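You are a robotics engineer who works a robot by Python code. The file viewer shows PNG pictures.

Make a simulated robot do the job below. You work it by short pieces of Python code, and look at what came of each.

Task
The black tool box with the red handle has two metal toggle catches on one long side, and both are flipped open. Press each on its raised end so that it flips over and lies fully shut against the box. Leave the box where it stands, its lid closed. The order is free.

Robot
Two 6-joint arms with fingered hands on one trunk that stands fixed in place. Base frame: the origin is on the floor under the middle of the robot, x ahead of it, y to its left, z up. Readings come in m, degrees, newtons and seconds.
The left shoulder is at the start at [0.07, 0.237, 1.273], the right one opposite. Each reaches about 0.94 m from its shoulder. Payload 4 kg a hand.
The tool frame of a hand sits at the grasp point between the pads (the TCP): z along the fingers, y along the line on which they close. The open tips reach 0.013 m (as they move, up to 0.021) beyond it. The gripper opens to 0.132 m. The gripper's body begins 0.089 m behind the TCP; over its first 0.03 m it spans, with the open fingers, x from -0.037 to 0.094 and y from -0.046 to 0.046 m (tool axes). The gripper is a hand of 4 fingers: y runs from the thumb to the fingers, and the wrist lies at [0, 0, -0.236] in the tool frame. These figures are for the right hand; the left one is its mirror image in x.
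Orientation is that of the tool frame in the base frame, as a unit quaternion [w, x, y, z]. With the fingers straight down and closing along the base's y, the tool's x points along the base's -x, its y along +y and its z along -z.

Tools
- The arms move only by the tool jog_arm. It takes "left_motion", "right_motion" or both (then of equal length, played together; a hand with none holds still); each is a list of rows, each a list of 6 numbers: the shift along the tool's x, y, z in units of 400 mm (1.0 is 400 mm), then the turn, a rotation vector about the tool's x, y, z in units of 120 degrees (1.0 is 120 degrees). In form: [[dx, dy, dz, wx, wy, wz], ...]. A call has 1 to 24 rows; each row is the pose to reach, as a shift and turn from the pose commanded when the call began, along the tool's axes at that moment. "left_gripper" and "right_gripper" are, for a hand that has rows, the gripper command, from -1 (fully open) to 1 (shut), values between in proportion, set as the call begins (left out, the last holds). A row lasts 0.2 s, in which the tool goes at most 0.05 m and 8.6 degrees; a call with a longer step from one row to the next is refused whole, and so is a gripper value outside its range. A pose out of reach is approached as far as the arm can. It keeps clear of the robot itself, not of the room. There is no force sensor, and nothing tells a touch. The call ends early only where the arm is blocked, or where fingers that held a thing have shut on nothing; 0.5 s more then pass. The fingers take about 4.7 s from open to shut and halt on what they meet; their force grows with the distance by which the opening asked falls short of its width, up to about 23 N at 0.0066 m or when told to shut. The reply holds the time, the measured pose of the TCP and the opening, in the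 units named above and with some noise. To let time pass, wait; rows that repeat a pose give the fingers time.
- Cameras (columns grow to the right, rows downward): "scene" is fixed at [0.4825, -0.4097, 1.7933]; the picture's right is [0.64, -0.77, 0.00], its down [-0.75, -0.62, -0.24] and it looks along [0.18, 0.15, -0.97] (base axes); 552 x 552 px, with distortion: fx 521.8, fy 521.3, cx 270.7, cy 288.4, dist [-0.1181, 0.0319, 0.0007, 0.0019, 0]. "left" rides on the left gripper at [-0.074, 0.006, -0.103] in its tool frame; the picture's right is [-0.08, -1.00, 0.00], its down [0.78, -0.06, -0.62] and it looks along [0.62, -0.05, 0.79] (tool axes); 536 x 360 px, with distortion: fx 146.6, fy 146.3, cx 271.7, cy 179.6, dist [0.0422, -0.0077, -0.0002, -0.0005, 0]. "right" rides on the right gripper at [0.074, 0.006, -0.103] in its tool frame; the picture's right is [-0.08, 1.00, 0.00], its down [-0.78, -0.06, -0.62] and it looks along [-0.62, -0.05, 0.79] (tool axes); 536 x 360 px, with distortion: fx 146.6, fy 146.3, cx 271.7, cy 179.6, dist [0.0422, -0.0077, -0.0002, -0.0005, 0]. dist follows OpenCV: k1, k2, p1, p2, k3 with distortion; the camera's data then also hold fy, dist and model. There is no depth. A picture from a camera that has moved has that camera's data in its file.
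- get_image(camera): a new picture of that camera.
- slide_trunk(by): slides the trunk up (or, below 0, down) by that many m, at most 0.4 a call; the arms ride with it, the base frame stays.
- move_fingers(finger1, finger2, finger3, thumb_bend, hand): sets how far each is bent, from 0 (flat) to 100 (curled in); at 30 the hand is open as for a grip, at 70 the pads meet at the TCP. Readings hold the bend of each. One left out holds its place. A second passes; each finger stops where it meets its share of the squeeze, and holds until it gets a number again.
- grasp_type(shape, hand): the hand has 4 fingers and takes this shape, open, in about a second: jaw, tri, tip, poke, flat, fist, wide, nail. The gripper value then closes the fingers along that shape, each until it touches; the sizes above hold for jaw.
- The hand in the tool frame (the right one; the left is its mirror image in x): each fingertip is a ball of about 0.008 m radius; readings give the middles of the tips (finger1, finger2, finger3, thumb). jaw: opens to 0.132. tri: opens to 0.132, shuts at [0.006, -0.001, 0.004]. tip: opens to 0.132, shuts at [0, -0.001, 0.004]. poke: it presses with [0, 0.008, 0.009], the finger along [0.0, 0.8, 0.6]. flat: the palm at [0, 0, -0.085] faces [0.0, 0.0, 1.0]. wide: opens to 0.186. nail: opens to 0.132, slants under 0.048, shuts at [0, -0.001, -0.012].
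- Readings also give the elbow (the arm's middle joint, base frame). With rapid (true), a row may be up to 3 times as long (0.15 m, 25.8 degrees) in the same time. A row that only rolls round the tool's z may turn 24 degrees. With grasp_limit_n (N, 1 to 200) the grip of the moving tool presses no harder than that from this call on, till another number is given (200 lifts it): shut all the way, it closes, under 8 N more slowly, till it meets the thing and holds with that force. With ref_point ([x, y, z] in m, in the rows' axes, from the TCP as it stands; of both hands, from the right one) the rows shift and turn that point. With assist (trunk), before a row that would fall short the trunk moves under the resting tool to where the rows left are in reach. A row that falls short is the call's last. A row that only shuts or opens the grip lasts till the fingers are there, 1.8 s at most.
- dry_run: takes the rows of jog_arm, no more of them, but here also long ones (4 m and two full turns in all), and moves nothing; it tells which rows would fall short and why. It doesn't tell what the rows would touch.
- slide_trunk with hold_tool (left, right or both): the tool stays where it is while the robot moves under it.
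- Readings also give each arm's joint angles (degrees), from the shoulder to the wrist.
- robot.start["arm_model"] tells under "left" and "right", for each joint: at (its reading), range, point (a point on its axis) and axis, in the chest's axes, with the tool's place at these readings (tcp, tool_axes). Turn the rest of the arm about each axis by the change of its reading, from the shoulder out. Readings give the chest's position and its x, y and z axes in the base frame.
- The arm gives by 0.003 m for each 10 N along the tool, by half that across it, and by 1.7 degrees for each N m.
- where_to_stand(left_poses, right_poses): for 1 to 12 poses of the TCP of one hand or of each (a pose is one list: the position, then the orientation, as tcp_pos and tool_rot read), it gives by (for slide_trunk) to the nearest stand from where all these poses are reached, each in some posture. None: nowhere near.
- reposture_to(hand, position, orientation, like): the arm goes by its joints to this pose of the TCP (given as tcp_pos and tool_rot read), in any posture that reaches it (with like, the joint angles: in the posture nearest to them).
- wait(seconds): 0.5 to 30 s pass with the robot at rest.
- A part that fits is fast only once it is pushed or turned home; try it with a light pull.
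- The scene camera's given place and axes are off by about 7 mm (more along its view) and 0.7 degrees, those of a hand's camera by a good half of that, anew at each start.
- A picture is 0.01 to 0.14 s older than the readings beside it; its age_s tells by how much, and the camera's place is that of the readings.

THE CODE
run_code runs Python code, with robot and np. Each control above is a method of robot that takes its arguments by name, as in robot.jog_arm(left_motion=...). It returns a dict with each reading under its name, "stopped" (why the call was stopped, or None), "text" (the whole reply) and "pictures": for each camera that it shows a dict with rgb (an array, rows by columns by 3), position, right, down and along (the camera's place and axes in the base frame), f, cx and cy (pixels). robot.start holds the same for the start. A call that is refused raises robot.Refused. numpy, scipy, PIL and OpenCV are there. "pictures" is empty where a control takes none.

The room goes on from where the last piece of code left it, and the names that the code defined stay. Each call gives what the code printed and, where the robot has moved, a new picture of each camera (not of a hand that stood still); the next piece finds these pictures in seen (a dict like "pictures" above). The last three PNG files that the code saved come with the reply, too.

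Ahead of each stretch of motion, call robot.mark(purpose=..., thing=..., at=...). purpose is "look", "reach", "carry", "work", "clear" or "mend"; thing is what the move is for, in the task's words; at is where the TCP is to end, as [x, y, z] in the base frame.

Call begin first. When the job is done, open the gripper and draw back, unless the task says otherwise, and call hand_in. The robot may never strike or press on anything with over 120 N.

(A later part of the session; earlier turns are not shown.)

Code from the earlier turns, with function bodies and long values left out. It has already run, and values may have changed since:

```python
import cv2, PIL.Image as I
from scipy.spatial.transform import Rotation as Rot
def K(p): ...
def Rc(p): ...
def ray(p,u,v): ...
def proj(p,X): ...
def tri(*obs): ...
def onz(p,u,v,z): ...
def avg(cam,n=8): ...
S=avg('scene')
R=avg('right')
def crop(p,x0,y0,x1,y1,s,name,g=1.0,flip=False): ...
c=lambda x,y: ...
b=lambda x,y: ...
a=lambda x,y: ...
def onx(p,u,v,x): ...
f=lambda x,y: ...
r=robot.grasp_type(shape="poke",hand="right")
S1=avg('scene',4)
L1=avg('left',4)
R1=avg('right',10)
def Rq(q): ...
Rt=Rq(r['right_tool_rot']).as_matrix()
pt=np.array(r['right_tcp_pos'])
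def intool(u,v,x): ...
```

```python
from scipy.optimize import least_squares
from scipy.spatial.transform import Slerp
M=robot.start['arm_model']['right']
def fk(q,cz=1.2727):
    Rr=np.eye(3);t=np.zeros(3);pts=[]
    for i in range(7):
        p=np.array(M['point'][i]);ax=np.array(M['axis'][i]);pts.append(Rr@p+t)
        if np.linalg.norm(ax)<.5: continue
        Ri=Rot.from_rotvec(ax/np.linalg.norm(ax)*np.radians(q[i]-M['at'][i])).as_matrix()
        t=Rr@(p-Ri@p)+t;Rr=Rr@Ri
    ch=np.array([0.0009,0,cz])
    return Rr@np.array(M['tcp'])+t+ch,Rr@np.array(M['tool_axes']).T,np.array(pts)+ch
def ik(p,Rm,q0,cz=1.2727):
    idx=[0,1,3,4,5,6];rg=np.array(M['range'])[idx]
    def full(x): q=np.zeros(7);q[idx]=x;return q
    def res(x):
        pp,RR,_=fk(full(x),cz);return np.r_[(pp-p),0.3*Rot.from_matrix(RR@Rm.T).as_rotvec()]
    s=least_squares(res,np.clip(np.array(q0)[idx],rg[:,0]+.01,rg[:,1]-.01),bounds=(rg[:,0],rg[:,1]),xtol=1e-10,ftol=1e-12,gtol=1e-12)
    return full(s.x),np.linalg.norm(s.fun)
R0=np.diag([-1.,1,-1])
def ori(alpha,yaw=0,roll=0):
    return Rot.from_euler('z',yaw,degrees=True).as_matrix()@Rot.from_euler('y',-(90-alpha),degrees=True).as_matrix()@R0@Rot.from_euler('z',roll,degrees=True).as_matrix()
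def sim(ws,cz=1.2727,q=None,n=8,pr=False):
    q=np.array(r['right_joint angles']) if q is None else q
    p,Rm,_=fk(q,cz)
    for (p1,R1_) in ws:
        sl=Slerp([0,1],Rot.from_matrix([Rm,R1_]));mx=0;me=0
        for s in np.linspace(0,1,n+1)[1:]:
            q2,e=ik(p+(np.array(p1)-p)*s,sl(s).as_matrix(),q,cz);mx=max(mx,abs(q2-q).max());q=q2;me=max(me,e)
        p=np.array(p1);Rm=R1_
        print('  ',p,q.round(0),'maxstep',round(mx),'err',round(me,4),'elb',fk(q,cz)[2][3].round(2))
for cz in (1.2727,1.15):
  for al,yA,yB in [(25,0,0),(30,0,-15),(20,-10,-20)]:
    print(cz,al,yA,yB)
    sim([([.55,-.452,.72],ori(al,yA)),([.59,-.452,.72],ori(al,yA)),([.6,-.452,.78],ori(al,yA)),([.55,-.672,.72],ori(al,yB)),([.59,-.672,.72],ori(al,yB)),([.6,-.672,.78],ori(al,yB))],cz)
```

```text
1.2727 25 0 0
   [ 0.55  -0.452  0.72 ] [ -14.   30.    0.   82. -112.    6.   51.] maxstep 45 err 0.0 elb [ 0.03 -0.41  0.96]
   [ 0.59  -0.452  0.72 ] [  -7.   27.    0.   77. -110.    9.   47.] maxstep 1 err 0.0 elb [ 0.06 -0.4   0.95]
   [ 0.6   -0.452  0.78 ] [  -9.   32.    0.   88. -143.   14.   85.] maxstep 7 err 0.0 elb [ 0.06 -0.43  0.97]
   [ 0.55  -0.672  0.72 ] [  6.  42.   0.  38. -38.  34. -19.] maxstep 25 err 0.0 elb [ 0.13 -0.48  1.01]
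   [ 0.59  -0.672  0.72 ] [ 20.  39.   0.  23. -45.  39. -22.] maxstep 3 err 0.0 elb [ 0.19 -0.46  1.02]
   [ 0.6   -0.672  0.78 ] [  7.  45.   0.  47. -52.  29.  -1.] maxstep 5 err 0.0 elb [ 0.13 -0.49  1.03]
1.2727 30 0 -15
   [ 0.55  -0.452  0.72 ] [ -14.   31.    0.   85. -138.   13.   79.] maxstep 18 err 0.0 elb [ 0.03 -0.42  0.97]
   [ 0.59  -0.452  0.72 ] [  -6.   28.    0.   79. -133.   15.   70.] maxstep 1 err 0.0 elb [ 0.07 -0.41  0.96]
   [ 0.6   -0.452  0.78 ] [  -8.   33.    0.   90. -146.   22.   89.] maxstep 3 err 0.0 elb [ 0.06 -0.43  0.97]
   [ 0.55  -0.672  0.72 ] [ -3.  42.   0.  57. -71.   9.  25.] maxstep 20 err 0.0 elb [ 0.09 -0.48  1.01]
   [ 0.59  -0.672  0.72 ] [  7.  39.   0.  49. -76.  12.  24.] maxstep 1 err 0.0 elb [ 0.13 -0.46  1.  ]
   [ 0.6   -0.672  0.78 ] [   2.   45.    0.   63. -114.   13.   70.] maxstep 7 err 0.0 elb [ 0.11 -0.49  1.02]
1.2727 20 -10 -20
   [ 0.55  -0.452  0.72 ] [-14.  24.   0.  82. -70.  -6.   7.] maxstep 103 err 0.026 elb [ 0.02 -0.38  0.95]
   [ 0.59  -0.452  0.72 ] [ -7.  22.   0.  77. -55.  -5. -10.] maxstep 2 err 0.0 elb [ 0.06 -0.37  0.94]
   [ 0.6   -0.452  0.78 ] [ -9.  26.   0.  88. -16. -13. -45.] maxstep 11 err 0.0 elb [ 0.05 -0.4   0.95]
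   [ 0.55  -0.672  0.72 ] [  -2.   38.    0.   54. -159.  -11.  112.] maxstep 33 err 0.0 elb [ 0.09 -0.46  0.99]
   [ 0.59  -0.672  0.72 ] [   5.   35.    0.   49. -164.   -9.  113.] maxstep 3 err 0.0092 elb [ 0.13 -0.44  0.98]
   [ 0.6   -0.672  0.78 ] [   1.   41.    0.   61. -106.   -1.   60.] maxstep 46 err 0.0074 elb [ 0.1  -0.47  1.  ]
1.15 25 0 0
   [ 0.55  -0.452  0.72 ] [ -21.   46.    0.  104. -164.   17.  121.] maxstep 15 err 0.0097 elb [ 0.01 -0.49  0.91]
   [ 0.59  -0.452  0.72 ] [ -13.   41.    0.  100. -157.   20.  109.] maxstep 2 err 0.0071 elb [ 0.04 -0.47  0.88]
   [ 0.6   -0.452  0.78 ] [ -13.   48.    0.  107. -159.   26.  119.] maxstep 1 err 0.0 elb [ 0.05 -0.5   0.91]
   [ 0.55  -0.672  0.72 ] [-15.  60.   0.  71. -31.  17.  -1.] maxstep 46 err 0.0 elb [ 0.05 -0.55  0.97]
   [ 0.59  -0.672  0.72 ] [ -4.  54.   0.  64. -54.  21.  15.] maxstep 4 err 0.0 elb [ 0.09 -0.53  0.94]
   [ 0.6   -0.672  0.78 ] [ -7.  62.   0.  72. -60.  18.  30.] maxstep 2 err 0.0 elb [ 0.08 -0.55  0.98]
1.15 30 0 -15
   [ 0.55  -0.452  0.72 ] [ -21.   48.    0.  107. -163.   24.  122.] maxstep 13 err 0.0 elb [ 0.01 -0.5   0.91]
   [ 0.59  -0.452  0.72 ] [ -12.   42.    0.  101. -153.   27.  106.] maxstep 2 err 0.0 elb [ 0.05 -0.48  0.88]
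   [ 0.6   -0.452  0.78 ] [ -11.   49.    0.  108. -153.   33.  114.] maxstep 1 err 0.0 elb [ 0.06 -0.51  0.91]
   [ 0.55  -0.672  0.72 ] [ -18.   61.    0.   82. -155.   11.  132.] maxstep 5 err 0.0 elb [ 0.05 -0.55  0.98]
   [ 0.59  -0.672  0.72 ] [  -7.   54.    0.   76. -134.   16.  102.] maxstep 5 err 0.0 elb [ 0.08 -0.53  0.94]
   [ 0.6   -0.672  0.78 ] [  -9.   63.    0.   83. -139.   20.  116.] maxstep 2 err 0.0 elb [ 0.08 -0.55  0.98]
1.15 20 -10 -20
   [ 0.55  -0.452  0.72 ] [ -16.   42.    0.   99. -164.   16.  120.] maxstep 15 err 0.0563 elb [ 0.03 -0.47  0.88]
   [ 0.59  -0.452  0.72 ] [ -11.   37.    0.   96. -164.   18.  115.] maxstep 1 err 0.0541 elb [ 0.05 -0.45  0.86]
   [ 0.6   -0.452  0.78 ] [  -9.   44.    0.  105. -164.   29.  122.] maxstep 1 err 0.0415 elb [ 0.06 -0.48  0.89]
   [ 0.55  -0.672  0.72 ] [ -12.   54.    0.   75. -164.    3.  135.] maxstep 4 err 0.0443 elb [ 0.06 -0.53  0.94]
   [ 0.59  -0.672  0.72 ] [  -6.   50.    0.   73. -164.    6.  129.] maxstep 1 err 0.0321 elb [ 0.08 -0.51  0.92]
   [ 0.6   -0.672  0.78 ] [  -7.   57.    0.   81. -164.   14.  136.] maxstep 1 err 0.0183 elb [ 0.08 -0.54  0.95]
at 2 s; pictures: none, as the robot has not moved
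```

```python
for cz in (1.2727,1.19):
  for al,yA,yB in [(35,10,0),(35,15,10),(38,5,-5),(30,15,10)]:
    print(cz,al,yA,yB)
    sim([([.55,-.452,.72],ori(al,yA)),([.585,-.452,.72],ori(al,yA)),([.6,-.452,.78],ori(al,yA)),([.55,-.672,.72],ori(al,yB)),([.585,-.672,.72],ori(al,yB)),([.6,-.672,.78],ori(al,yB))],cz)
camp=Rt.T@(R1['position']-pt);camR=Rt.T@Rc(R1)
def vcam(p,Rm):
    q=dict(R1);q['position']=np.array(p)+Rm@camp;A=Rm@camR;q['right'],q['down'],q['along']=A.T;return q
im=cv2.resize((255*(R1['rgb']/255.)**.6).astype(np.uint8),None,fx=2,fy=2)
for p,col in [([.52,-.455,.78],(255,0,0)),([.54,-.455,.735],(0,255,0)),([.555,-.455,.716],(0,255,255))]:
    v=vcam(p,ori(35,10))
    for y in (-.452,-.672):
        uv=proj(v,np.array([[.575,y-.019,.735],[.575,y+.019,.735],[.615,y+.019,.746],[.615,y-.019,.746]]))
        cv2.polylines(im,[(uv*2).astype(np.int32)],True,col,1)
I.fromarray(im).save('a.png')
```

```text
1.2727 35 10 0
   [ 0.55  -0.452  0.72 ] [ -12.   35.    0.   83. -111.   22.   51.] maxstep 24 err 0.0 elb [ 0.04 -0.44  0.98]
   [ 0.585 -0.452  0.72 ] [  -5.   33.    0.   78. -112.   25.   49.] maxstep 1 err 0.0 elb [ 0.08 -0.43  0.97]
   [ 0.6   -0.452  0.78 ] [  -5.   37.    0.   87. -122.   29.   65.] maxstep 2 err 0.0 elb [ 0.08 -0.45  0.99]
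   [ 0.55  -0.672  0.72 ] [  4.  45.   0.  47. -64.  29.   9.] maxstep 8 err 0.0 elb [ 0.12 -0.49  1.02]
   [ 0.585 -0.672  0.72 ] [ 14.  42.   0.  37. -69.  33.   7.] maxstep 1 err 0.0 elb [ 0.16 -0.48  1.02]
   [ 0.6   -0.672  0.78 ] [  8.  47.   0.  52. -81.  31.  28.] maxstep 3 err 0.0 elb [ 0.14 -0.5   1.04]
1.2727 35 15 10
   [ 0.55  -0.452  0.72 ] [-10.  37.   0.  80. -99.  25.  37.] maxstep 27 err 0.0 elb [ 0.05 -0.45  0.98]
   [ 0.585 -0.452  0.72 ] [  -4.   34.    0.   75. -101.   28.   36.] maxstep 1 err 0.0 elb [ 0.08 -0.44  0.97]
   [ 0.6   -0.452  0.78 ] [  -4.   39.    0.   84. -110.   31.   52.] maxstep 2 err 0.0 elb [ 0.08 -0.46  0.99]
   [ 0.55  -0.672  0.72 ] [ 14.  45.   0.  31. -62.  45.  -6.] maxstep 13 err 0.0 elb [ 0.16 -0.49  1.03]
   [ 0.585 -0.672  0.72 ] [ 31.  42.   0.  10. -68.  50. -15.] maxstep 6 err 0.0032 elb [ 0.24 -0.48  1.06]
   [ 0.6   -0.672  0.78 ] [ 16.  47.   0.  39. -73.  44.   9.] maxstep 11 err 0.0002 elb [ 0.17 -0.5   1.05]
1.2727 38 5 -5
   [ 0.55  -0.452  0.72 ] [ -12.   34.    0.   86. -131.   24.   73.] maxstep 14 err 0.0 elb [ 0.04 -0.44  0.98]
   [ 0.585 -0.452  0.72 ] [  -5.   32.    0.   81. -130.   27.   68.] maxstep 1 err 0.0 elb [ 0.07 -0.42  0.97]
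   [ 0.6   -0.452  0.78 ] [  -5.   36.    0.   90. -136.   33.   80.] maxstep 2 err 0.0 elb [ 0.08 -0.45  0.98]
   [ 0.55  -0.672  0.72 ] [  1.  45.   0.  53. -80.  24.  29.] maxstep 10 err 0.0 elb [ 0.11 -0.49  1.02]
   [ 0.585 -0.672  0.72 ] [ 10.  42.   0.  45. -84.  27.  27.] maxstep 1 err 0.0 elb [ 0.15 -0.48  1.02]
   [ 0.6   -0.672  0.78 ] [  7.  47.   0.  57. -97.  28.  48.] maxstep 3 err 0.0 elb [ 0.13 -0.5   1.04]
1.2727 30 15 10
   [ 0.55  -0.452  0.72 ] [-11.  36.   0.  78. -82.  22.  20.] maxstep 37 err 0.0 elb [ 0.05 -0.45  0.98]
   [ 0.585 -0.452  0.72 ] [ -4.  33.   0.  73. -86.  25.  21.] maxstep 1 err 0.0 elb [ 0.08 -0.43  0.97]
   [ 0.6   -0.452  0.78 ] [ -5.  38.   0.  82. -99.  26.  41.] maxstep 3 err 0.0 elb [ 0.08 -0.46  0.99]
   [ 0.55  -0.672  0.72 ] [ 18.  43.   0.  23. -54.  49. -18.] maxstep 17 err 0.0 elb [ 0.18 -0.48  1.03]
   [ 0.585 -0.672  0.72 ] [ 29.  41.   0.  10. -60.  51. -21.] maxstep 5 err 0.0089 elb [ 0.23 -0.47  1.05]
   [ 0.6   -0.672  0.78 ] [ 17.  46.   0.  36. -63.  45.  -1.] maxstep 8 err 0.0057 elb [ 0.17 -0.49  1.04]
1.19 35 10 0
   [ 0.55  -0.452  0.72 ] [ -17.   47.    0.   98. -126.   24.   80.] maxstep 14 err 0.0 elb [ 0.03 -0.5   0.95]
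   [ 0.585 -0.452  0.72 ] [  -9.   42.    0.   93. -124.   29.   73.] maxstep 1 err 0.0 elb [ 0.06 -0.48  0.92]
   [ 0.6   -0.452  0.78 ] [  -8.   48.    0.   99. -128.   33.   84.] maxstep 2 err 0.0 elb [ 0.07 -0.5   0.95]
   [ 0.55  -0.672  0.72 ] [ -9.  56.   0.  67. -71.  23.  33.] maxstep 9 err 0.0 elb [ 0.07 -0.54  0.99]
   [ 0.585 -0.672  0.72 ] [  1.  52.   0.  61. -80.  28.  35.] maxstep 1 err 0.0 elb [ 0.11 -0.52  0.97]
   [ 0.6   -0.672  0.78 ] [ -0.  58.   0.  68. -87.  29.  49.] maxstep 2 err 0.0 elb [ 0.1  -0.54  1.  ]
1.19 35 15 10
   [ 0.55  -0.452  0.72 ] [ -16.   48.    0.   95. -111.   25.   63.] maxstep 19 err 0.0 elb [ 0.03 -0.5   0.95]
   [ 0.585 -0.452  0.72 ] [  -8.   43.    0.   90. -112.   30.   60.] maxstep 1 err 0.0 elb [ 0.06 -0.48  0.93]
   [ 0.6   -0.452  0.78 ] [  -7.   49.    0.   96. -116.   33.   71.] maxstep 2 err 0.0 elb [ 0.07 -0.51  0.95]
   [ 0.55  -0.672  0.72 ] [ -2.  55.   0.  57. -61.  37.  14.] maxstep 9 err 0.0 elb [ 0.09 -0.53  0.99]
   [ 0.585 -0.672  0.72 ] [  8.  51.   0.  50. -71.  41.  15.] maxstep 1 err 0.0 elb [ 0.13 -0.52  0.97]
   [ 0.6   -0.672  0.78 ] [  6.  57.   0.  59. -74.  41.  27.] maxstep 2 err 0.0 elb [ 0.12 -0.54  1.  ]
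1.19 38 5 -5
   [ 0.55  -0.452  0.72 ] [ -16.   45.    0.  101. -141.   29.   95.] maxstep 11 err 0.0 elb [ 0.03 -0.49  0.94]
   [ 0.585 -0.452  0.72 ] [  -9.   40.    0.   95. -138.   34.   87.] maxstep 1 err 0.0 elb [ 0.06 -0.47  0.92]
   [ 0.6   -0.452  0.78 ] [  -7.   46.    0.  101. -138.   39.   95.] maxstep 1 err 0.0 elb [ 0.07 -0.49  0.94]
   [ 0.55  -0.672  0.72 ] [-10.  57.   0.  71. -92.  21.  58.] maxstep 10 err 0.0 elb [ 0.07 -0.54  0.99]
   [ 0.585 -0.672  0.72 ] [  0.  52.   0.  65. -98.  27.  56.] maxstep 1 err 0.0 elb [ 0.1  -0.52  0.97]
   [ 0.6   -0.672  0.78 ] [  -0.   58.    0.   72. -104.   30.   69.] maxstep 2 err 0.0 elb [ 0.1  -0.54  1.  ]
1.19 30 15 10
   [ 0.55  -0.452  0.72 ] [-17.  47.   0.  94. -99.  19.  51.] maxstep 28 err 0.0 elb [ 0.03 -0.5   0.95]
   [ 0.585 -0.452  0.72 ] [ -10.   42.    0.   89. -102.   24.   49.] maxstep 1 err 0.0 elb [ 0.06 -0.48  0.92]
   [ 0.6   -0.452  0.78 ] [  -9.   49.    0.   95. -110.   26.   65.] maxstep 2 err 0.0 elb [ 0.06 -0.51  0.95]
   [ 0.55  -0.672  0.72 ] [ -2.  54.   0.  55. -51.  37.   3.] maxstep 11 err 0.0 elb [ 0.09 -0.53  0.98]
   [ 0.585 -0.672  0.72 ] [  8.  50.   0.  47. -60.  41.   5.] maxstep 1 err 0.0 elb [ 0.13 -0.51  0.97]
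   [ 0.6   -0.672  0.78 ] [  5.  56.   0.  57. -64.  38.  18.] maxstep 2 err 0.0 elb [ 0.12 -0.53  0.99]
at 2 s; pictures: a.png
```

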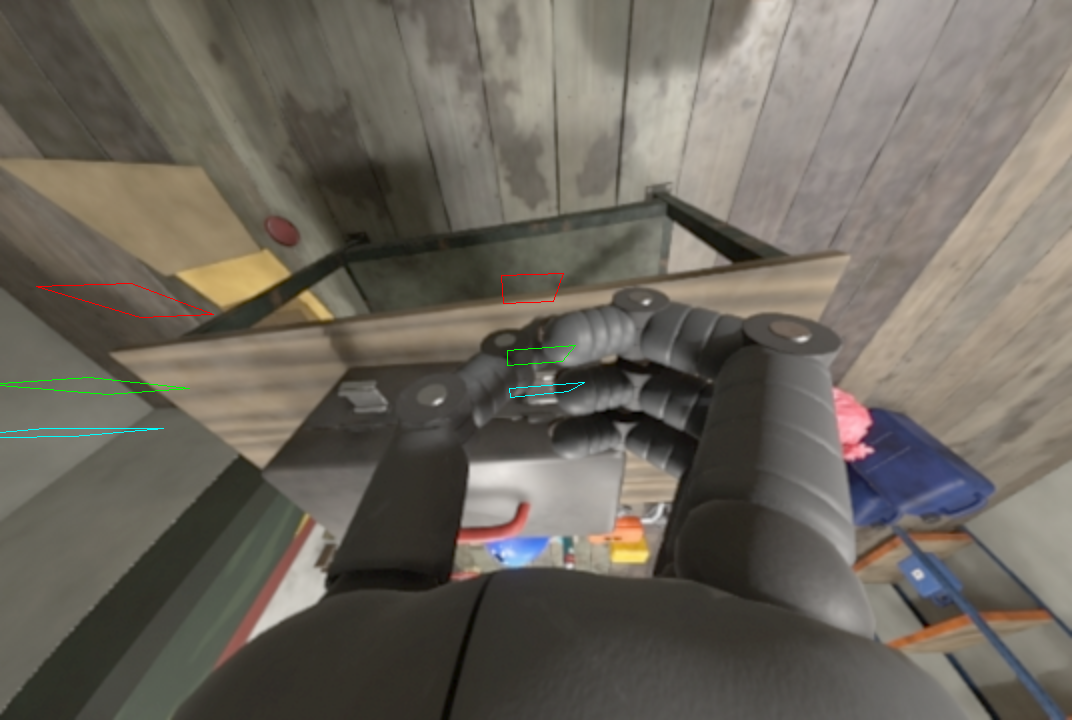

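```python
cmd=[np.array(r['right_tcp_pos']),Rq(r['right_tool_rot']).as_matrix()]
def rows(poses):
    p0,Rm=cmd
    return [list(map(float,np.r_[Rm.T@(np.array(p)-p0)/0.4,np.degrees(Rot.from_matrix(Rm.T@Q).as_rotvec())/120])) for p,Q in poses]
def line(p1,Q1,n,start=None,ease=True):
    p0,Q0=start or cmd
    sl=Slerp([0,1],Rot.from_matrix([Q0,Q1]));out=[]
    for s in np.linspace(0,1,n+1)[1:]:
        if ease: s=min(1,0.5*s+0.5*(3*s*s-2*s**3))
        out.append((p0+(np.array(p1)-p0)*s,sl(s).as_matrix()))
    return out
def go(poses):
    global r
    r=robot.jog_arm(right_motion=rows(poses))
    cmd[0],cmd[1]=np.array(poses[-1][0]),poses[-1][1]
    Rm=Rq(r['right_tool_rot']).as_matrix()
    print('stopped',r['stopped'],'t',r['t'],'tcp',r['right_tcp_pos'],'err',(np.array(r['right_tcp_pos'])-cmd[0]).round(4),'rot',np.degrees(Rot.from_matrix(Rm@cmd[1].T).as_rotvec()).round(1))
    print(' q',r['right_joint angles'],'bend',r['right_bend'],'thumb',r['right_fingertips'][3],(np.array(r['right_tcp_pos'])+Rm@np.array(r['right_fingertips'][3])).round(4),'chest',r['chest position'])
QA=ori(35,10);QB=ori(35,0)
path=line([.525,-.456,.772],QA,12)
d=robot.dry_run(right_motion=rows(path));print(d['text'])
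```

```text
every row is in reach
right fingertips at the last pose, as now bent (base frame): [[0.484, -0.454, 0.772], [0.498, -0.449, 0.789], [0.51, -0.449, 0.809], [0.526, -0.455, 0.771]]
at 2 s; pictures: scene
```

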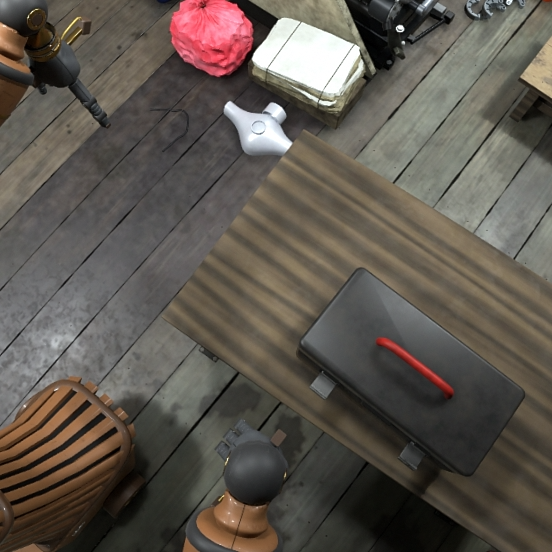

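```python
robot.mark(purpose="reach",thing="left toggle catch of the tool box",at=[.525,-.456,.772])
go(path)
S2=avg('scene',6);R2=avg('right',10)
crop(R2,225,110,315,170,12,'a.png',0.6,True)
crop(R2,0,115,130,195,9,'b.png',0.6,True)
crop(S2,230,340,370,480,7,'c.png',0.7)
```

```text
stopped None t 4.5 tcp [0.5233, -0.4566, 0.7725] err [-0.0017 -0.0006  0.0005] rot [ 0.2  0.3 -0.2]
 q [-20.7, 45.7, 0.0, 96.0, -122.3, 19.3, 74.3] bend [81.0, 80.0, 81.0, 35.0] thumb [-0.0003, -0.0003, 0.003] [ 0.5259 -0.4564  0.771 ] chest [0.0011, -0.0001, 1.2727]
at 4 s; pictures: scene, right, a.png, b.png, c.png
```

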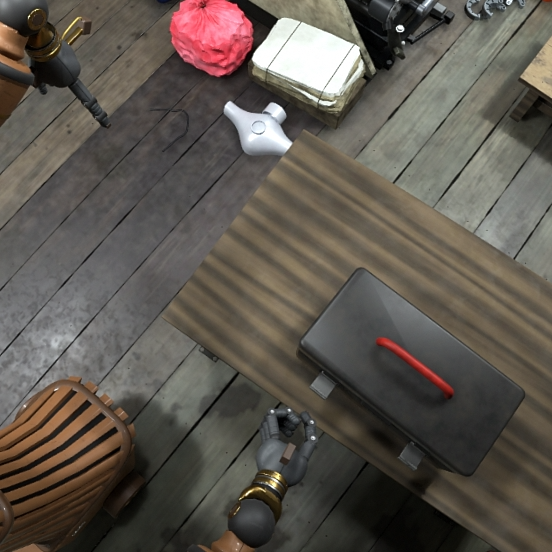

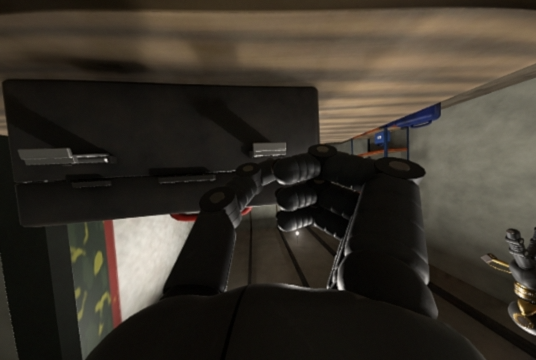

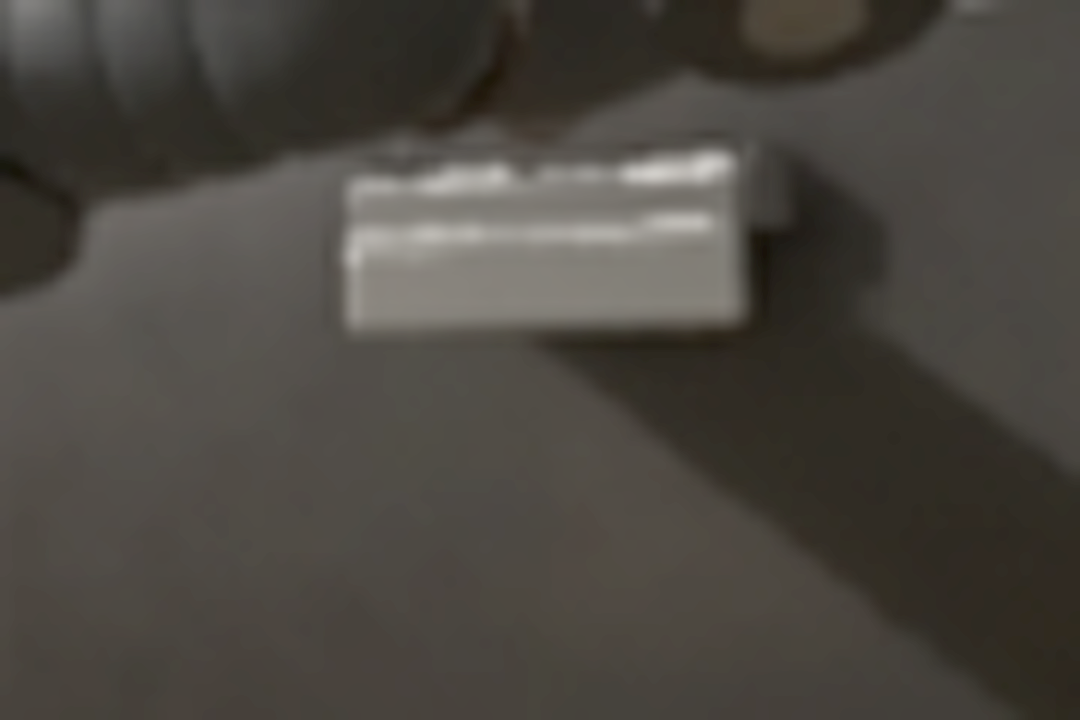

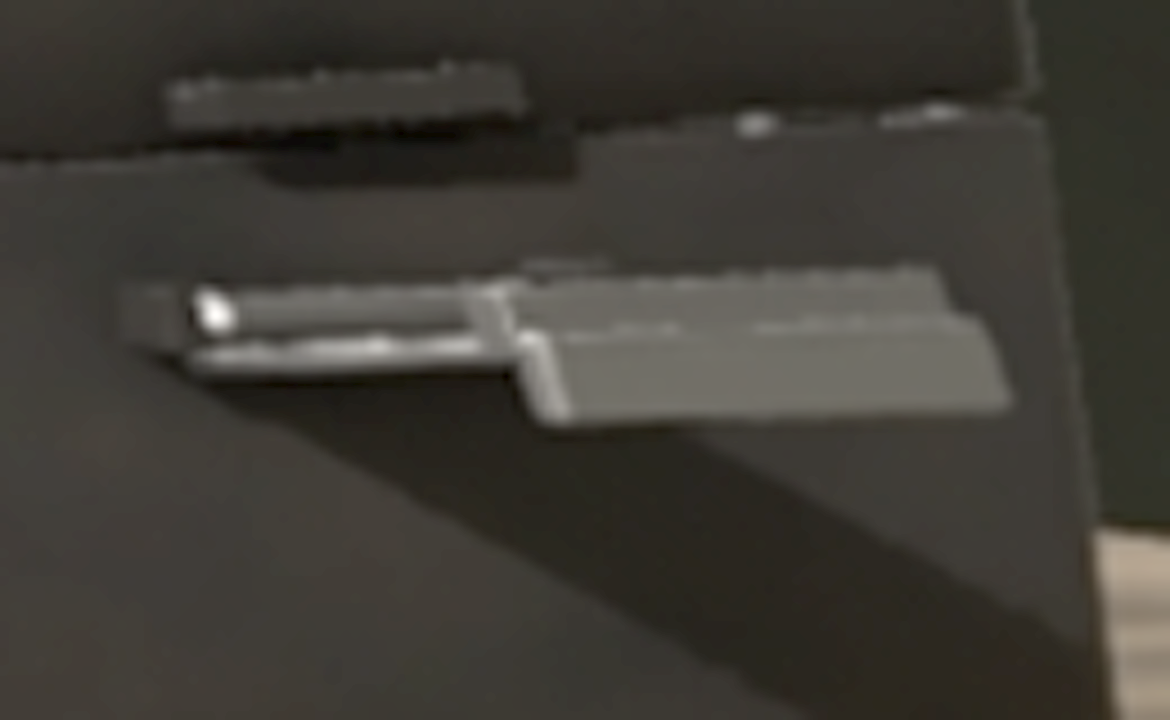

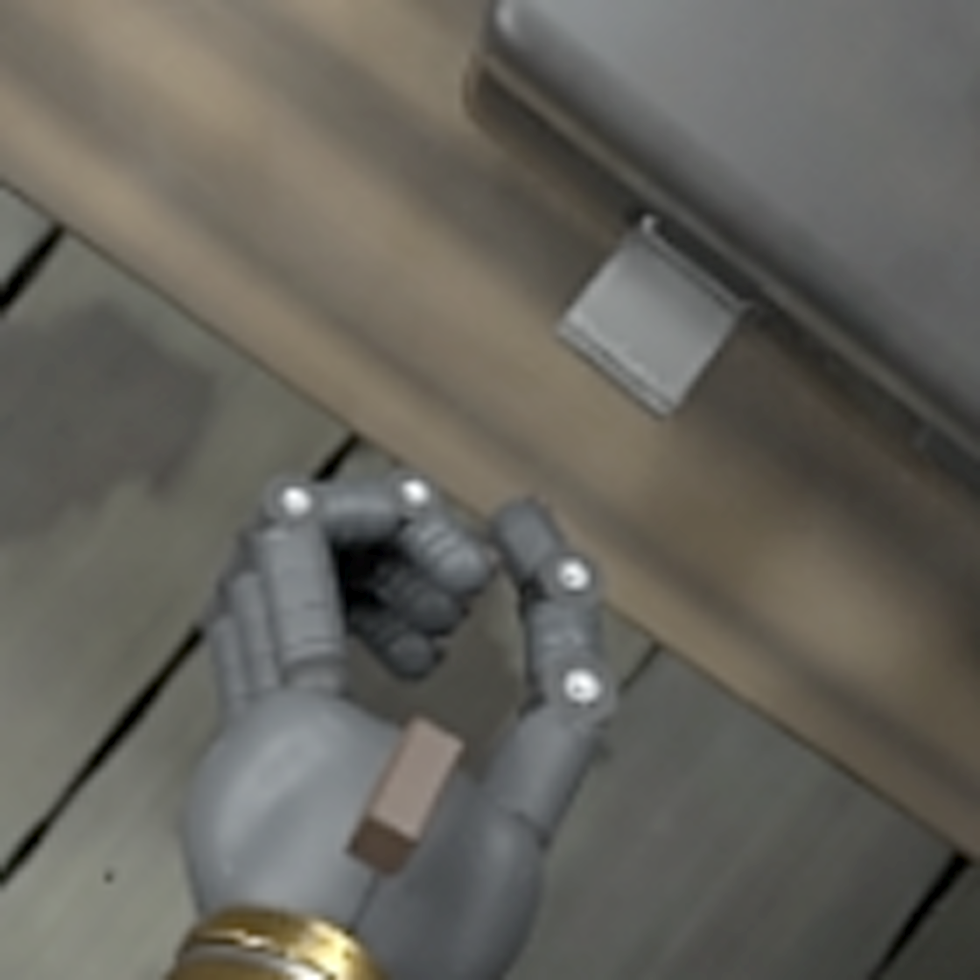

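```python
fa=lambda x,y:(315-(x+.5)/12-.5,170-(y+.5)/12-.5)
fb=lambda x,y:(130-(x+.5)/9-.5,195-(y+.5)/9-.5)
g0=lambda x,y:(290-(x+.5)/26-.5,218-(y+.5)/26-.5)
g1=lambda x,y:(215-(x+.5)/17-.5,225-(y+.5)/17-.5)
print('A tab bottom L',tri((R2,*fa(346,332)),(R,*g0(275,850))),tri((R2,*fa(346,332)),(S,*c(137,262))))
print('A tab bottom R',tri((R2,*fa(748,323)),(R,*g0(735,835))),tri((R2,*fa(748,323)),(S,*c(245,348))))
print('A hook top',onx(R2,*fa(545,165),.58),'tab top',onx(R2,*fa(545,230),.576))
print('B tab bottom L',tri((R2,*fb(562,424)),(R1,*g1(460,590))),tri((R2,*fb(562,424)),(S,*c(757,755))))
print('B tab bottom R',tri((R2,*fb(1012,408)),(R1,*g1(748,572))),tri((R2,*fb(1012,408)),(S,*c(875,842))))
print('B hook top R',tri((R2,*fb(932,267)),(R1,*g1(783,462))))
print('B barrel L',tri((R2,*fb(205,315)),(R1,*g1(375,355))),tri((R2,*fb(205,315)),(S,*c(845,648))))
print('B plate root L',tri((R2,*fb(192,362)),(R1,*g1(358,398))))
print('B plate end L',tri((R2,*fb(515,350)),(R1,*g1(480,530))))
print('keeper top',onx(R2,*fb(350,72),.612),'bottom',onx(R2,*fb(350,122),.612))
print('box bottom L',tri((R2,317,87),(R,*f(335,810))))
print('box bottom R',tri((R2,4,80),(R1,*g1(690,695))))
th=np.array(r['right_tcp_pos'])+Rq(r['right_tool_rot']).as_matrix()@np.array(r['right_fingertips'][3])
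print('thumb in scene crop',(proj(S2,th)-[230,340]+.5)*7)
print(onz(S2,230+522/7-.5,340+528/7-.5,th[2]),th)
print(R2['position'])
```

```text
A tab bottom L (array([ 0.5764, -0.4298,  0.7336]), [0.0, 0.0]) (array([ 0.5752, -0.4315,  0.7339]), [0.0014, 0.0014])
A tab bottom R (array([ 0.575 , -0.4717,  0.7333]), [0.0011, 0.0011]) (array([ 0.5761, -0.4713,  0.7329]), [0.0007, 0.0007])
A hook top [ 0.58  -0.451  0.749] tab top [ 0.576 -0.451  0.743]
B tab bottom L (array([ 0.5781, -0.6558,  0.7312]), [0.001, 0.001]) (array([ 0.5783, -0.655 ,  0.7313]), [0.0002, 0.0002])
B tab bottom R (array([ 0.5788, -0.6982,  0.7309]), [0.0013, 0.0013]) (array([ 0.5796, -0.6963,  0.731 ]), [0.0005, 0.0005])
B hook top R (array([ 0.5856, -0.6994,  0.7458]), [0.0003, 0.0003])
B barrel L (array([ 0.6188, -0.6569,  0.7394]), [0.0007, 0.0007]) (array([ 0.6168, -0.6548,  0.7397]), [0.0005, 0.0005])
B plate root L (array([ 0.617 , -0.6548,  0.733 ]), [0.0021, 0.0021])
B plate end L (array([ 0.5828, -0.6572,  0.7388]), [0.0011, 0.0011])
keeper top [ 0.612  -0.6706  0.7726] bottom [ 0.612  -0.6698  0.7658]
box bottom L (array([ 0.6243, -0.366 ,  0.6438]), [0.0021, 0.0021])
box bottom R (array([ 0.6301, -0.7659,  0.6351]), [0.0018, 0.0018])
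thumb in scene crop [[521.41850142 520.95506288]]
[ 0.52456861 -0.4577453   0.77101211] [ 0.5259347  -0.45644338  0.77101211]
[ 0.3975 -0.472   0.77  ]
at 4 s; pictures: none, as the robot has not moved
```

```python
TH=np.array([0,0.0005,0.003])
def tp(x,y,z,Q): return (np.array([x,y,z])-Q@TH,Q)
def arc(hx,y,hz,Q):
    out=[]
    for ph in (81,73,65,57,49,41,33,25,18,12,7,3,0):
        u=np.interp(ph,[0,20,35,50,65,81],[.0235,.025,.027,.029,.031,.032]);w=np.interp(ph,[0,20,35,50,65,81],[.0145,.0145,.016,.018,.021,.025])
        s,c_=np.sin(np.radians(ph)),np.cos(np.radians(ph))
        out.append(tp(hx-u*s-w*c_,y,hz+u*c_-w*s,Q))
    return out
yA=-.453
reach=[tp(.531,-.455,.760,QA),tp(.538,-.454,.743,QA),tp(.548,yA,.728,QA),tp(.560,yA,.719,QA),tp(.572,yA,.716,QA),tp(.580,yA,.717,QA)]
robot.mark(purpose="reach",thing="raised end of the left toggle catch",at=reach[-1][0].tolist())
go(reach)
R3=avg('right',3);S3=avg('scene',3)
pa=arc(.615,yA,.742,QA)
robot.mark(purpose="work",thing="left toggle catch",at=pa[-1][0].tolist())
go(pa)
R4=avg('right',6);S4=avg('scene',6)
crop(R3,205,130,335,230,8,'a.png',0.6,True)
crop(R4,205,120,335,220,8,'b.png',0.6,True)
crop(S4,270,340,370,440,10,'c.png',0.7)
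```

```text
stopped None t 6.2 tcp [0.5765, -0.4539, 0.7188] err [-0.0012  0.      0.0001] rot [ 0.2  0.2 -0. ]
 q [-6.5, 33.4, 0.0, 79.0, -111.5, 24.3, 49.3] bend [81.0, 80.0, 81.0, 35.0] thumb [-0.0003, -0.0003, 0.003] [ 0.5791 -0.4537  0.7173] chest [0.0011, -0.0002, 1.2727]
stopped None t 9.2 tcp [0.598, -0.4525, 0.7665] err [-0.0002  0.0014 -0.0007] rot [ 0.1  0.1 -0.1]
 q [-5.3, 36.8, 0.0, 84.9, -119.8, 28.4, 62.0] bend [81.0, 80.0, 81.0, 34.0] thumb [-0.0001, 0.0015, 0.0025] [ 0.5998 -0.4507  0.7651] chest [0.0008, -0.0004, 1.2727]
at 9 s; pictures: scene, right, a.png, b.png, c.png
```

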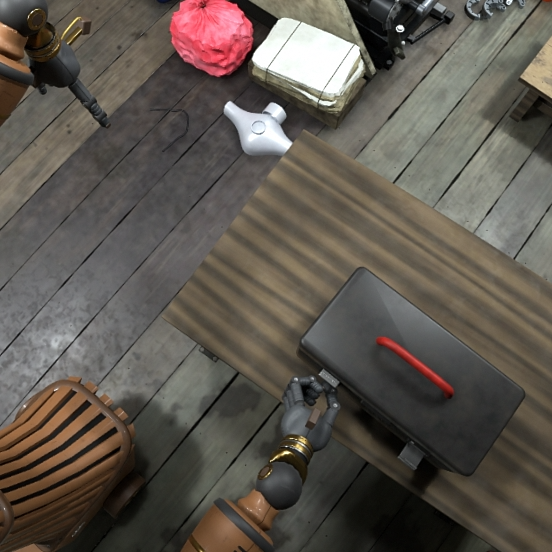

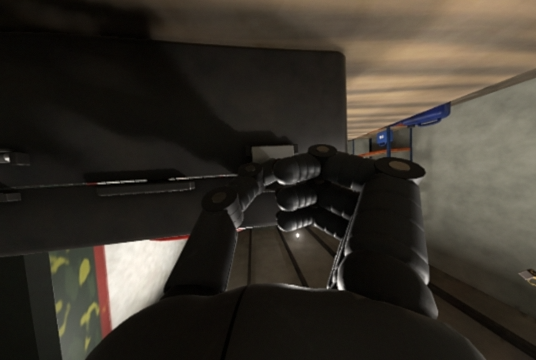

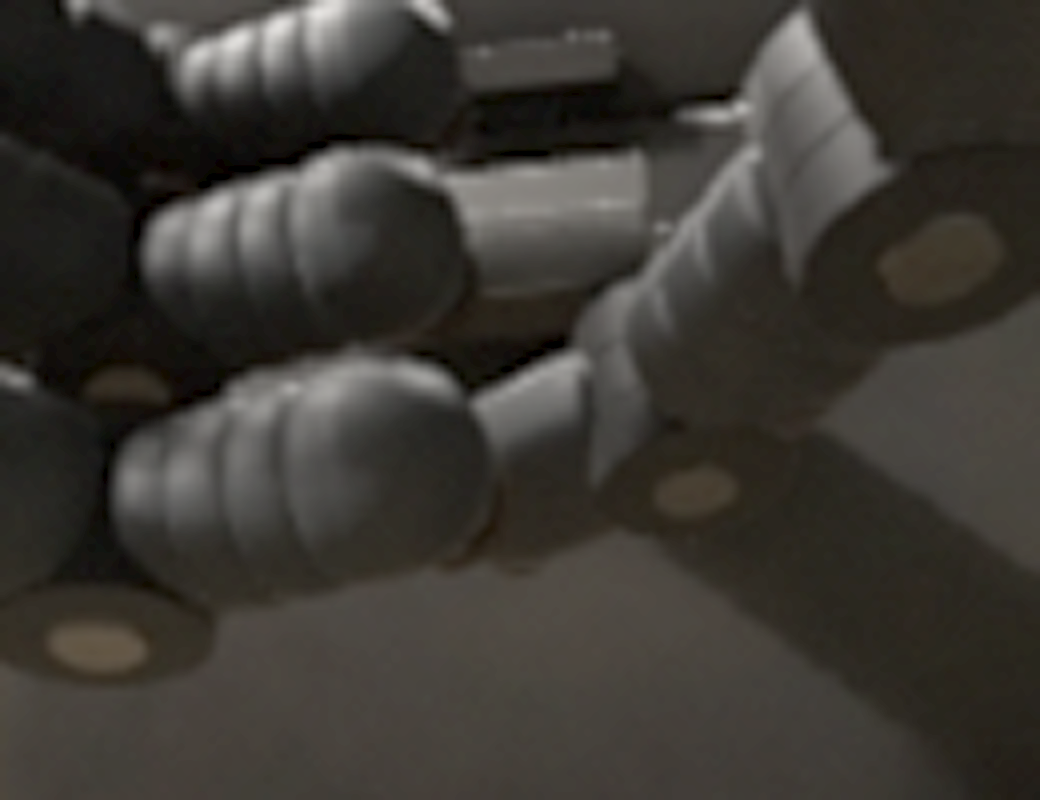

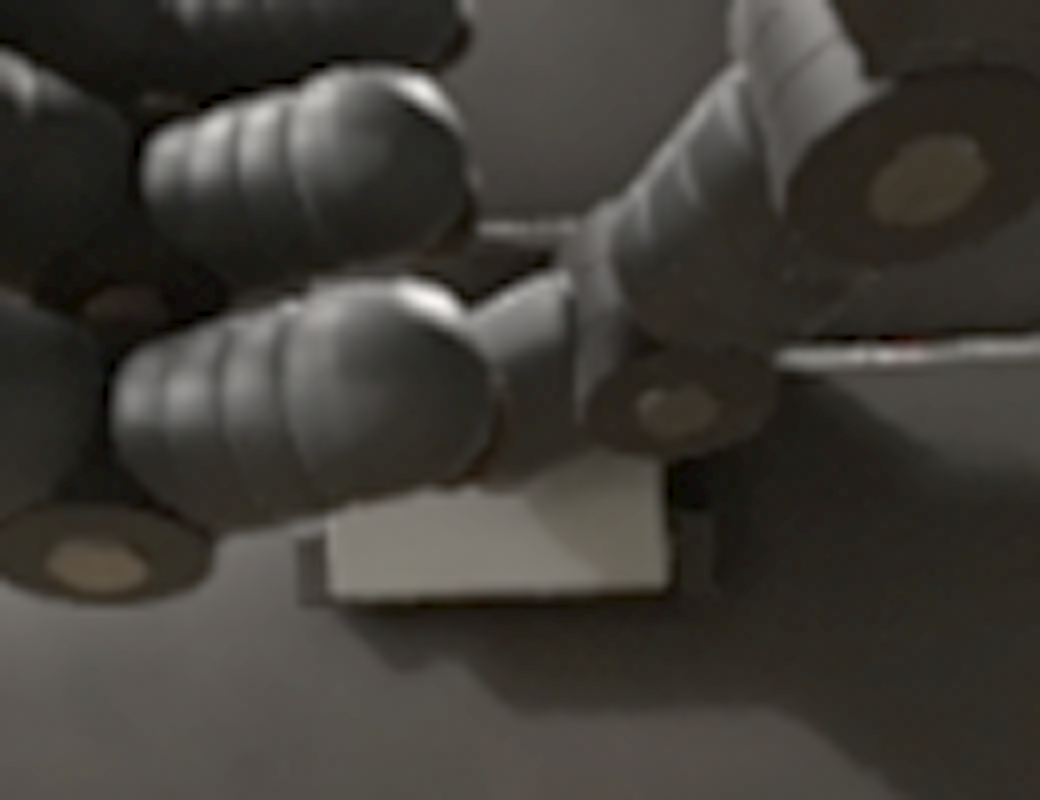

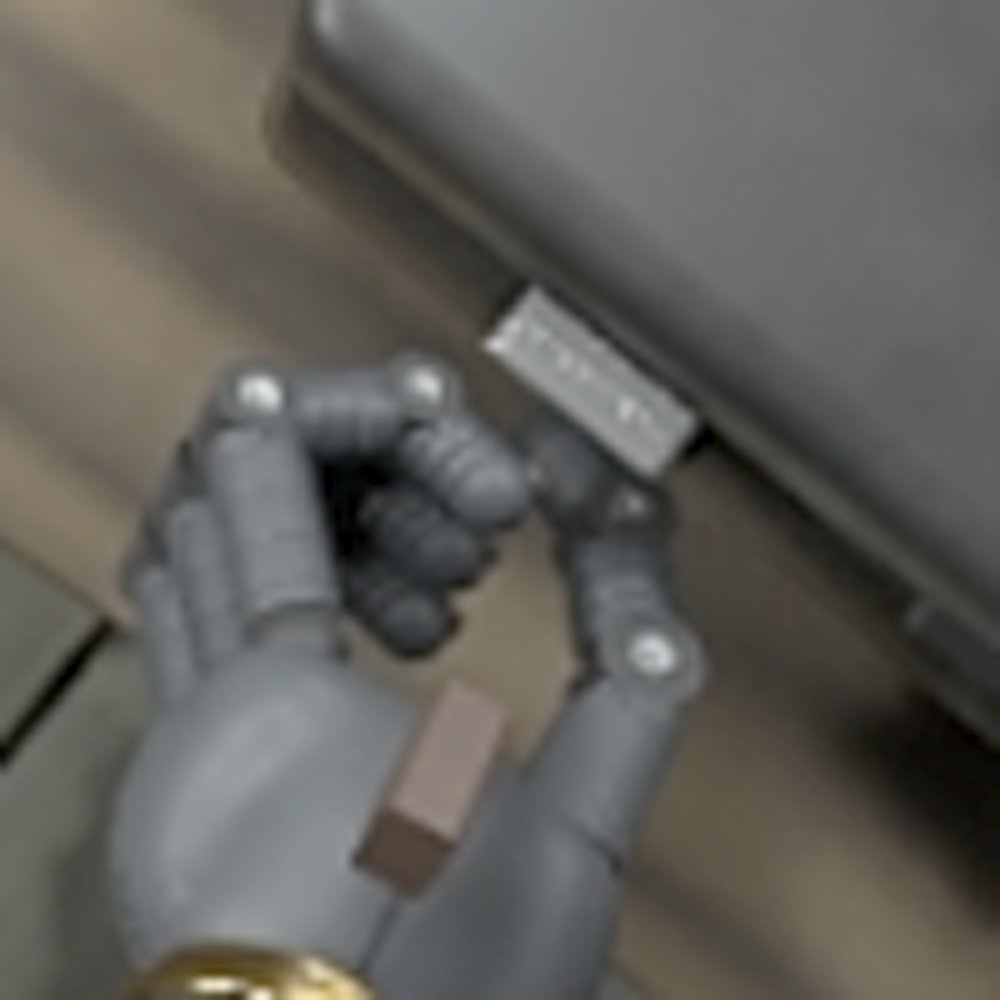

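```python
def shift(A,B,x0,y0,x1,y1):
    a_=cv2.cvtColor(A['rgb'][y0:y1,x0:x1],cv2.COLOR_RGB2GRAY).astype(np.float32);b_=cv2.cvtColor(B['rgb'][y0:y1,x0:x1],cv2.COLOR_RGB2GRAY).astype(np.float32)
    W=np.eye(2,3,dtype=np.float32);cc,W=cv2.findTransformECC(a_,b_,W,cv2.MOTION_TRANSLATION,(3,100,1e-6),None,1)
    u,v=(x0+x1)/2,(y0+y1)/2
    return (onz(A,u+W[0,2],v+W[1,2],.8)-onz(A,u,v,.8)).round(4)
for n,bx in dict(FL=(294,334,312,356),BL=(350,262,372,282),BR=(512,384,530,404),B=(396,438,428,474)).items(): print(n,shift(S,S4,*bx))
h=lambda x,y:(270+(x+.5)/10-.5,340+(y+.5)/10-.5)
for n,q in dict(hookL=(535,287),hookR=(698,420),tabL=(484,345),tabR=(652,480)).items(): print(n,onz(S4,*h(*q),.779).round(4))
k=lambda x,y:(335-(x+.5)/8-.5,220-(y+.5)/8-.5)
print(onx(R4,*k(332,600),.61),onx(R4,*k(670,588),.61),onx(R4,*k(520,228),.604))
crop(S4,310,360,350,400,24,'c.png',0.6)
crop(R4,0,100,330,230,4,'b.png',0.5,True)
```

```text
FL [0.0018 0.0005 0.    ]
BL [ 0.0017 -0.0003  0.    ]
BR [ 0.0003 -0.0001  0.    ]
B [0.0004 0.0003 0.    ]
hookL [ 0.6168 -0.4303  0.779 ]
hookR [ 0.6166 -0.4705  0.779 ]
tabL [ 0.6018 -0.4296  0.779 ]
tabR [ 0.602  -0.4707  0.779 ]
[ 0.61   -0.4302  0.7399] [ 0.61   -0.4707  0.7396] [ 0.604  -0.4567  0.7824]
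at 9 s; pictures: c.png, b.png
```

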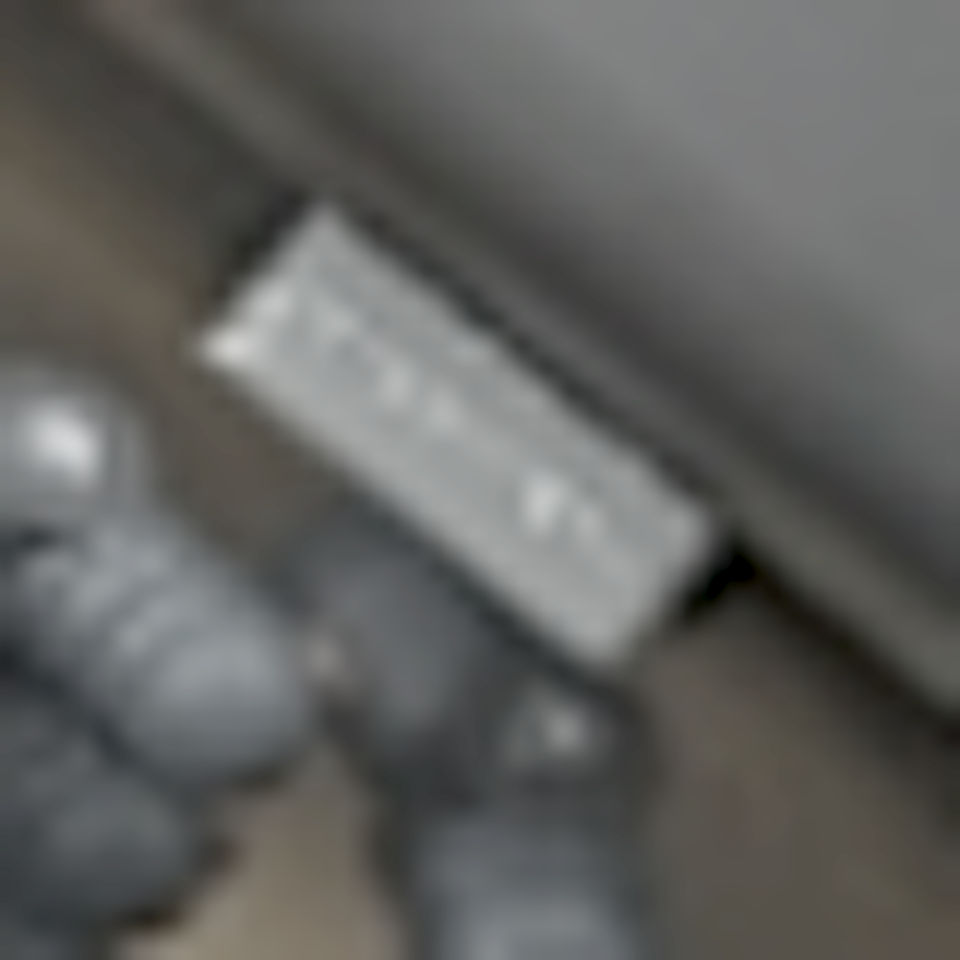

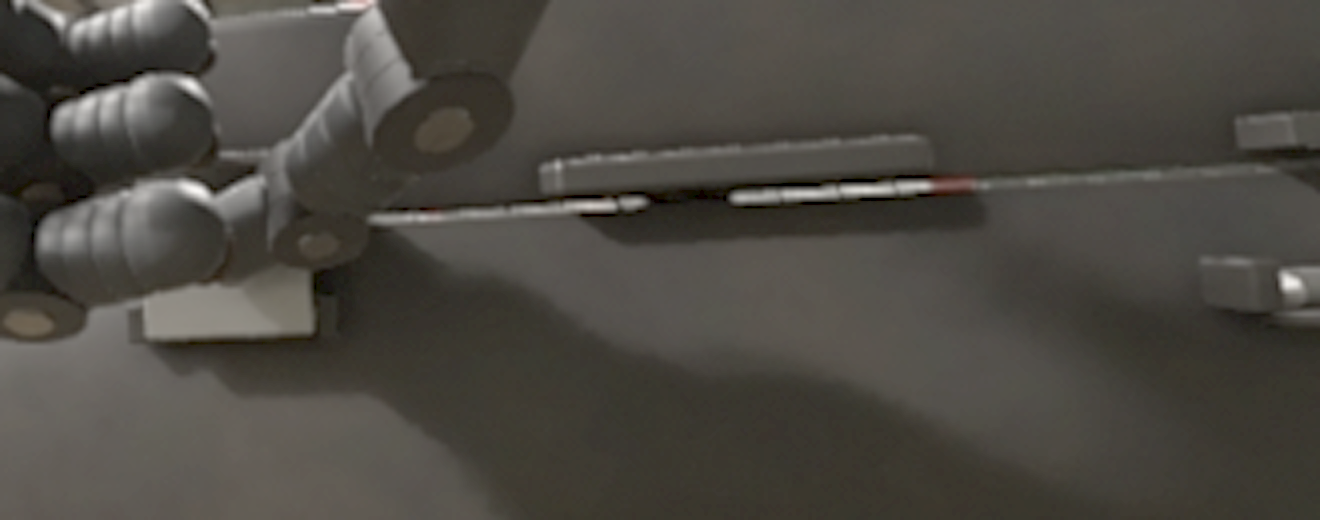

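```python
from scipy.interpolate import PchipInterpolator
yB=-.677
kn=np.array([[.6005,yA,.7655],[.582,-.458,.763],[.558,-.51,.752],[.549,-.60,.732],[.551,-.660,.719],[.565,-.675,.716],[.583,yB,.716]])
tt=np.array([0,2,5,8,11,13,15.])
sp=PchipInterpolator(tt,kn)
path=[tp(*sp(t),ori(35,10*(1-np.clip((t-1)/11,0,1)))) for t in range(1,16)]
d=robot.dry_run(right_motion=rows(path));print(d['text'])
if d['text'].startswith('every row'):
    robot.mark(purpose="reach",thing="raised end of the right toggle catch",at=path[-1][0].tolist())
    go(path)
R5=avg('right',8);S5=avg('scene',6)
crop(R5,205,130,335,230,8,'a.png',0.6,True)
crop(R5,400,150,536,260,8,'b.png',0.6,True)
crop(S5,290,350,450,510,6,'c.png',0.7)
```

```text
every row is in reach
right fingertips at the last pose, as now bent (base frame): [[0.539, -0.667, 0.718], [0.552, -0.666, 0.737], [0.566, -0.667, 0.755], [0.582, -0.677, 0.716]]
stopped None t 12.8 tcp [0.5783, -0.6766, 0.7168] err [-0.0022  0.0009 -0.0009] rot [0.1 0.2 0.1]
 q [13.8, 42.4, 0.0, 36.0, -68.0, 33.2, 5.3] bend [81.0, 80.0, 81.0, 35.0] thumb [0.0002, -0.001, 0.0036] [ 0.5811 -0.6776  0.7146] chest [0.0007, -0.0003, 1.2727]
at 13 s; pictures: scene, right, a.png, b.png, c.png
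```

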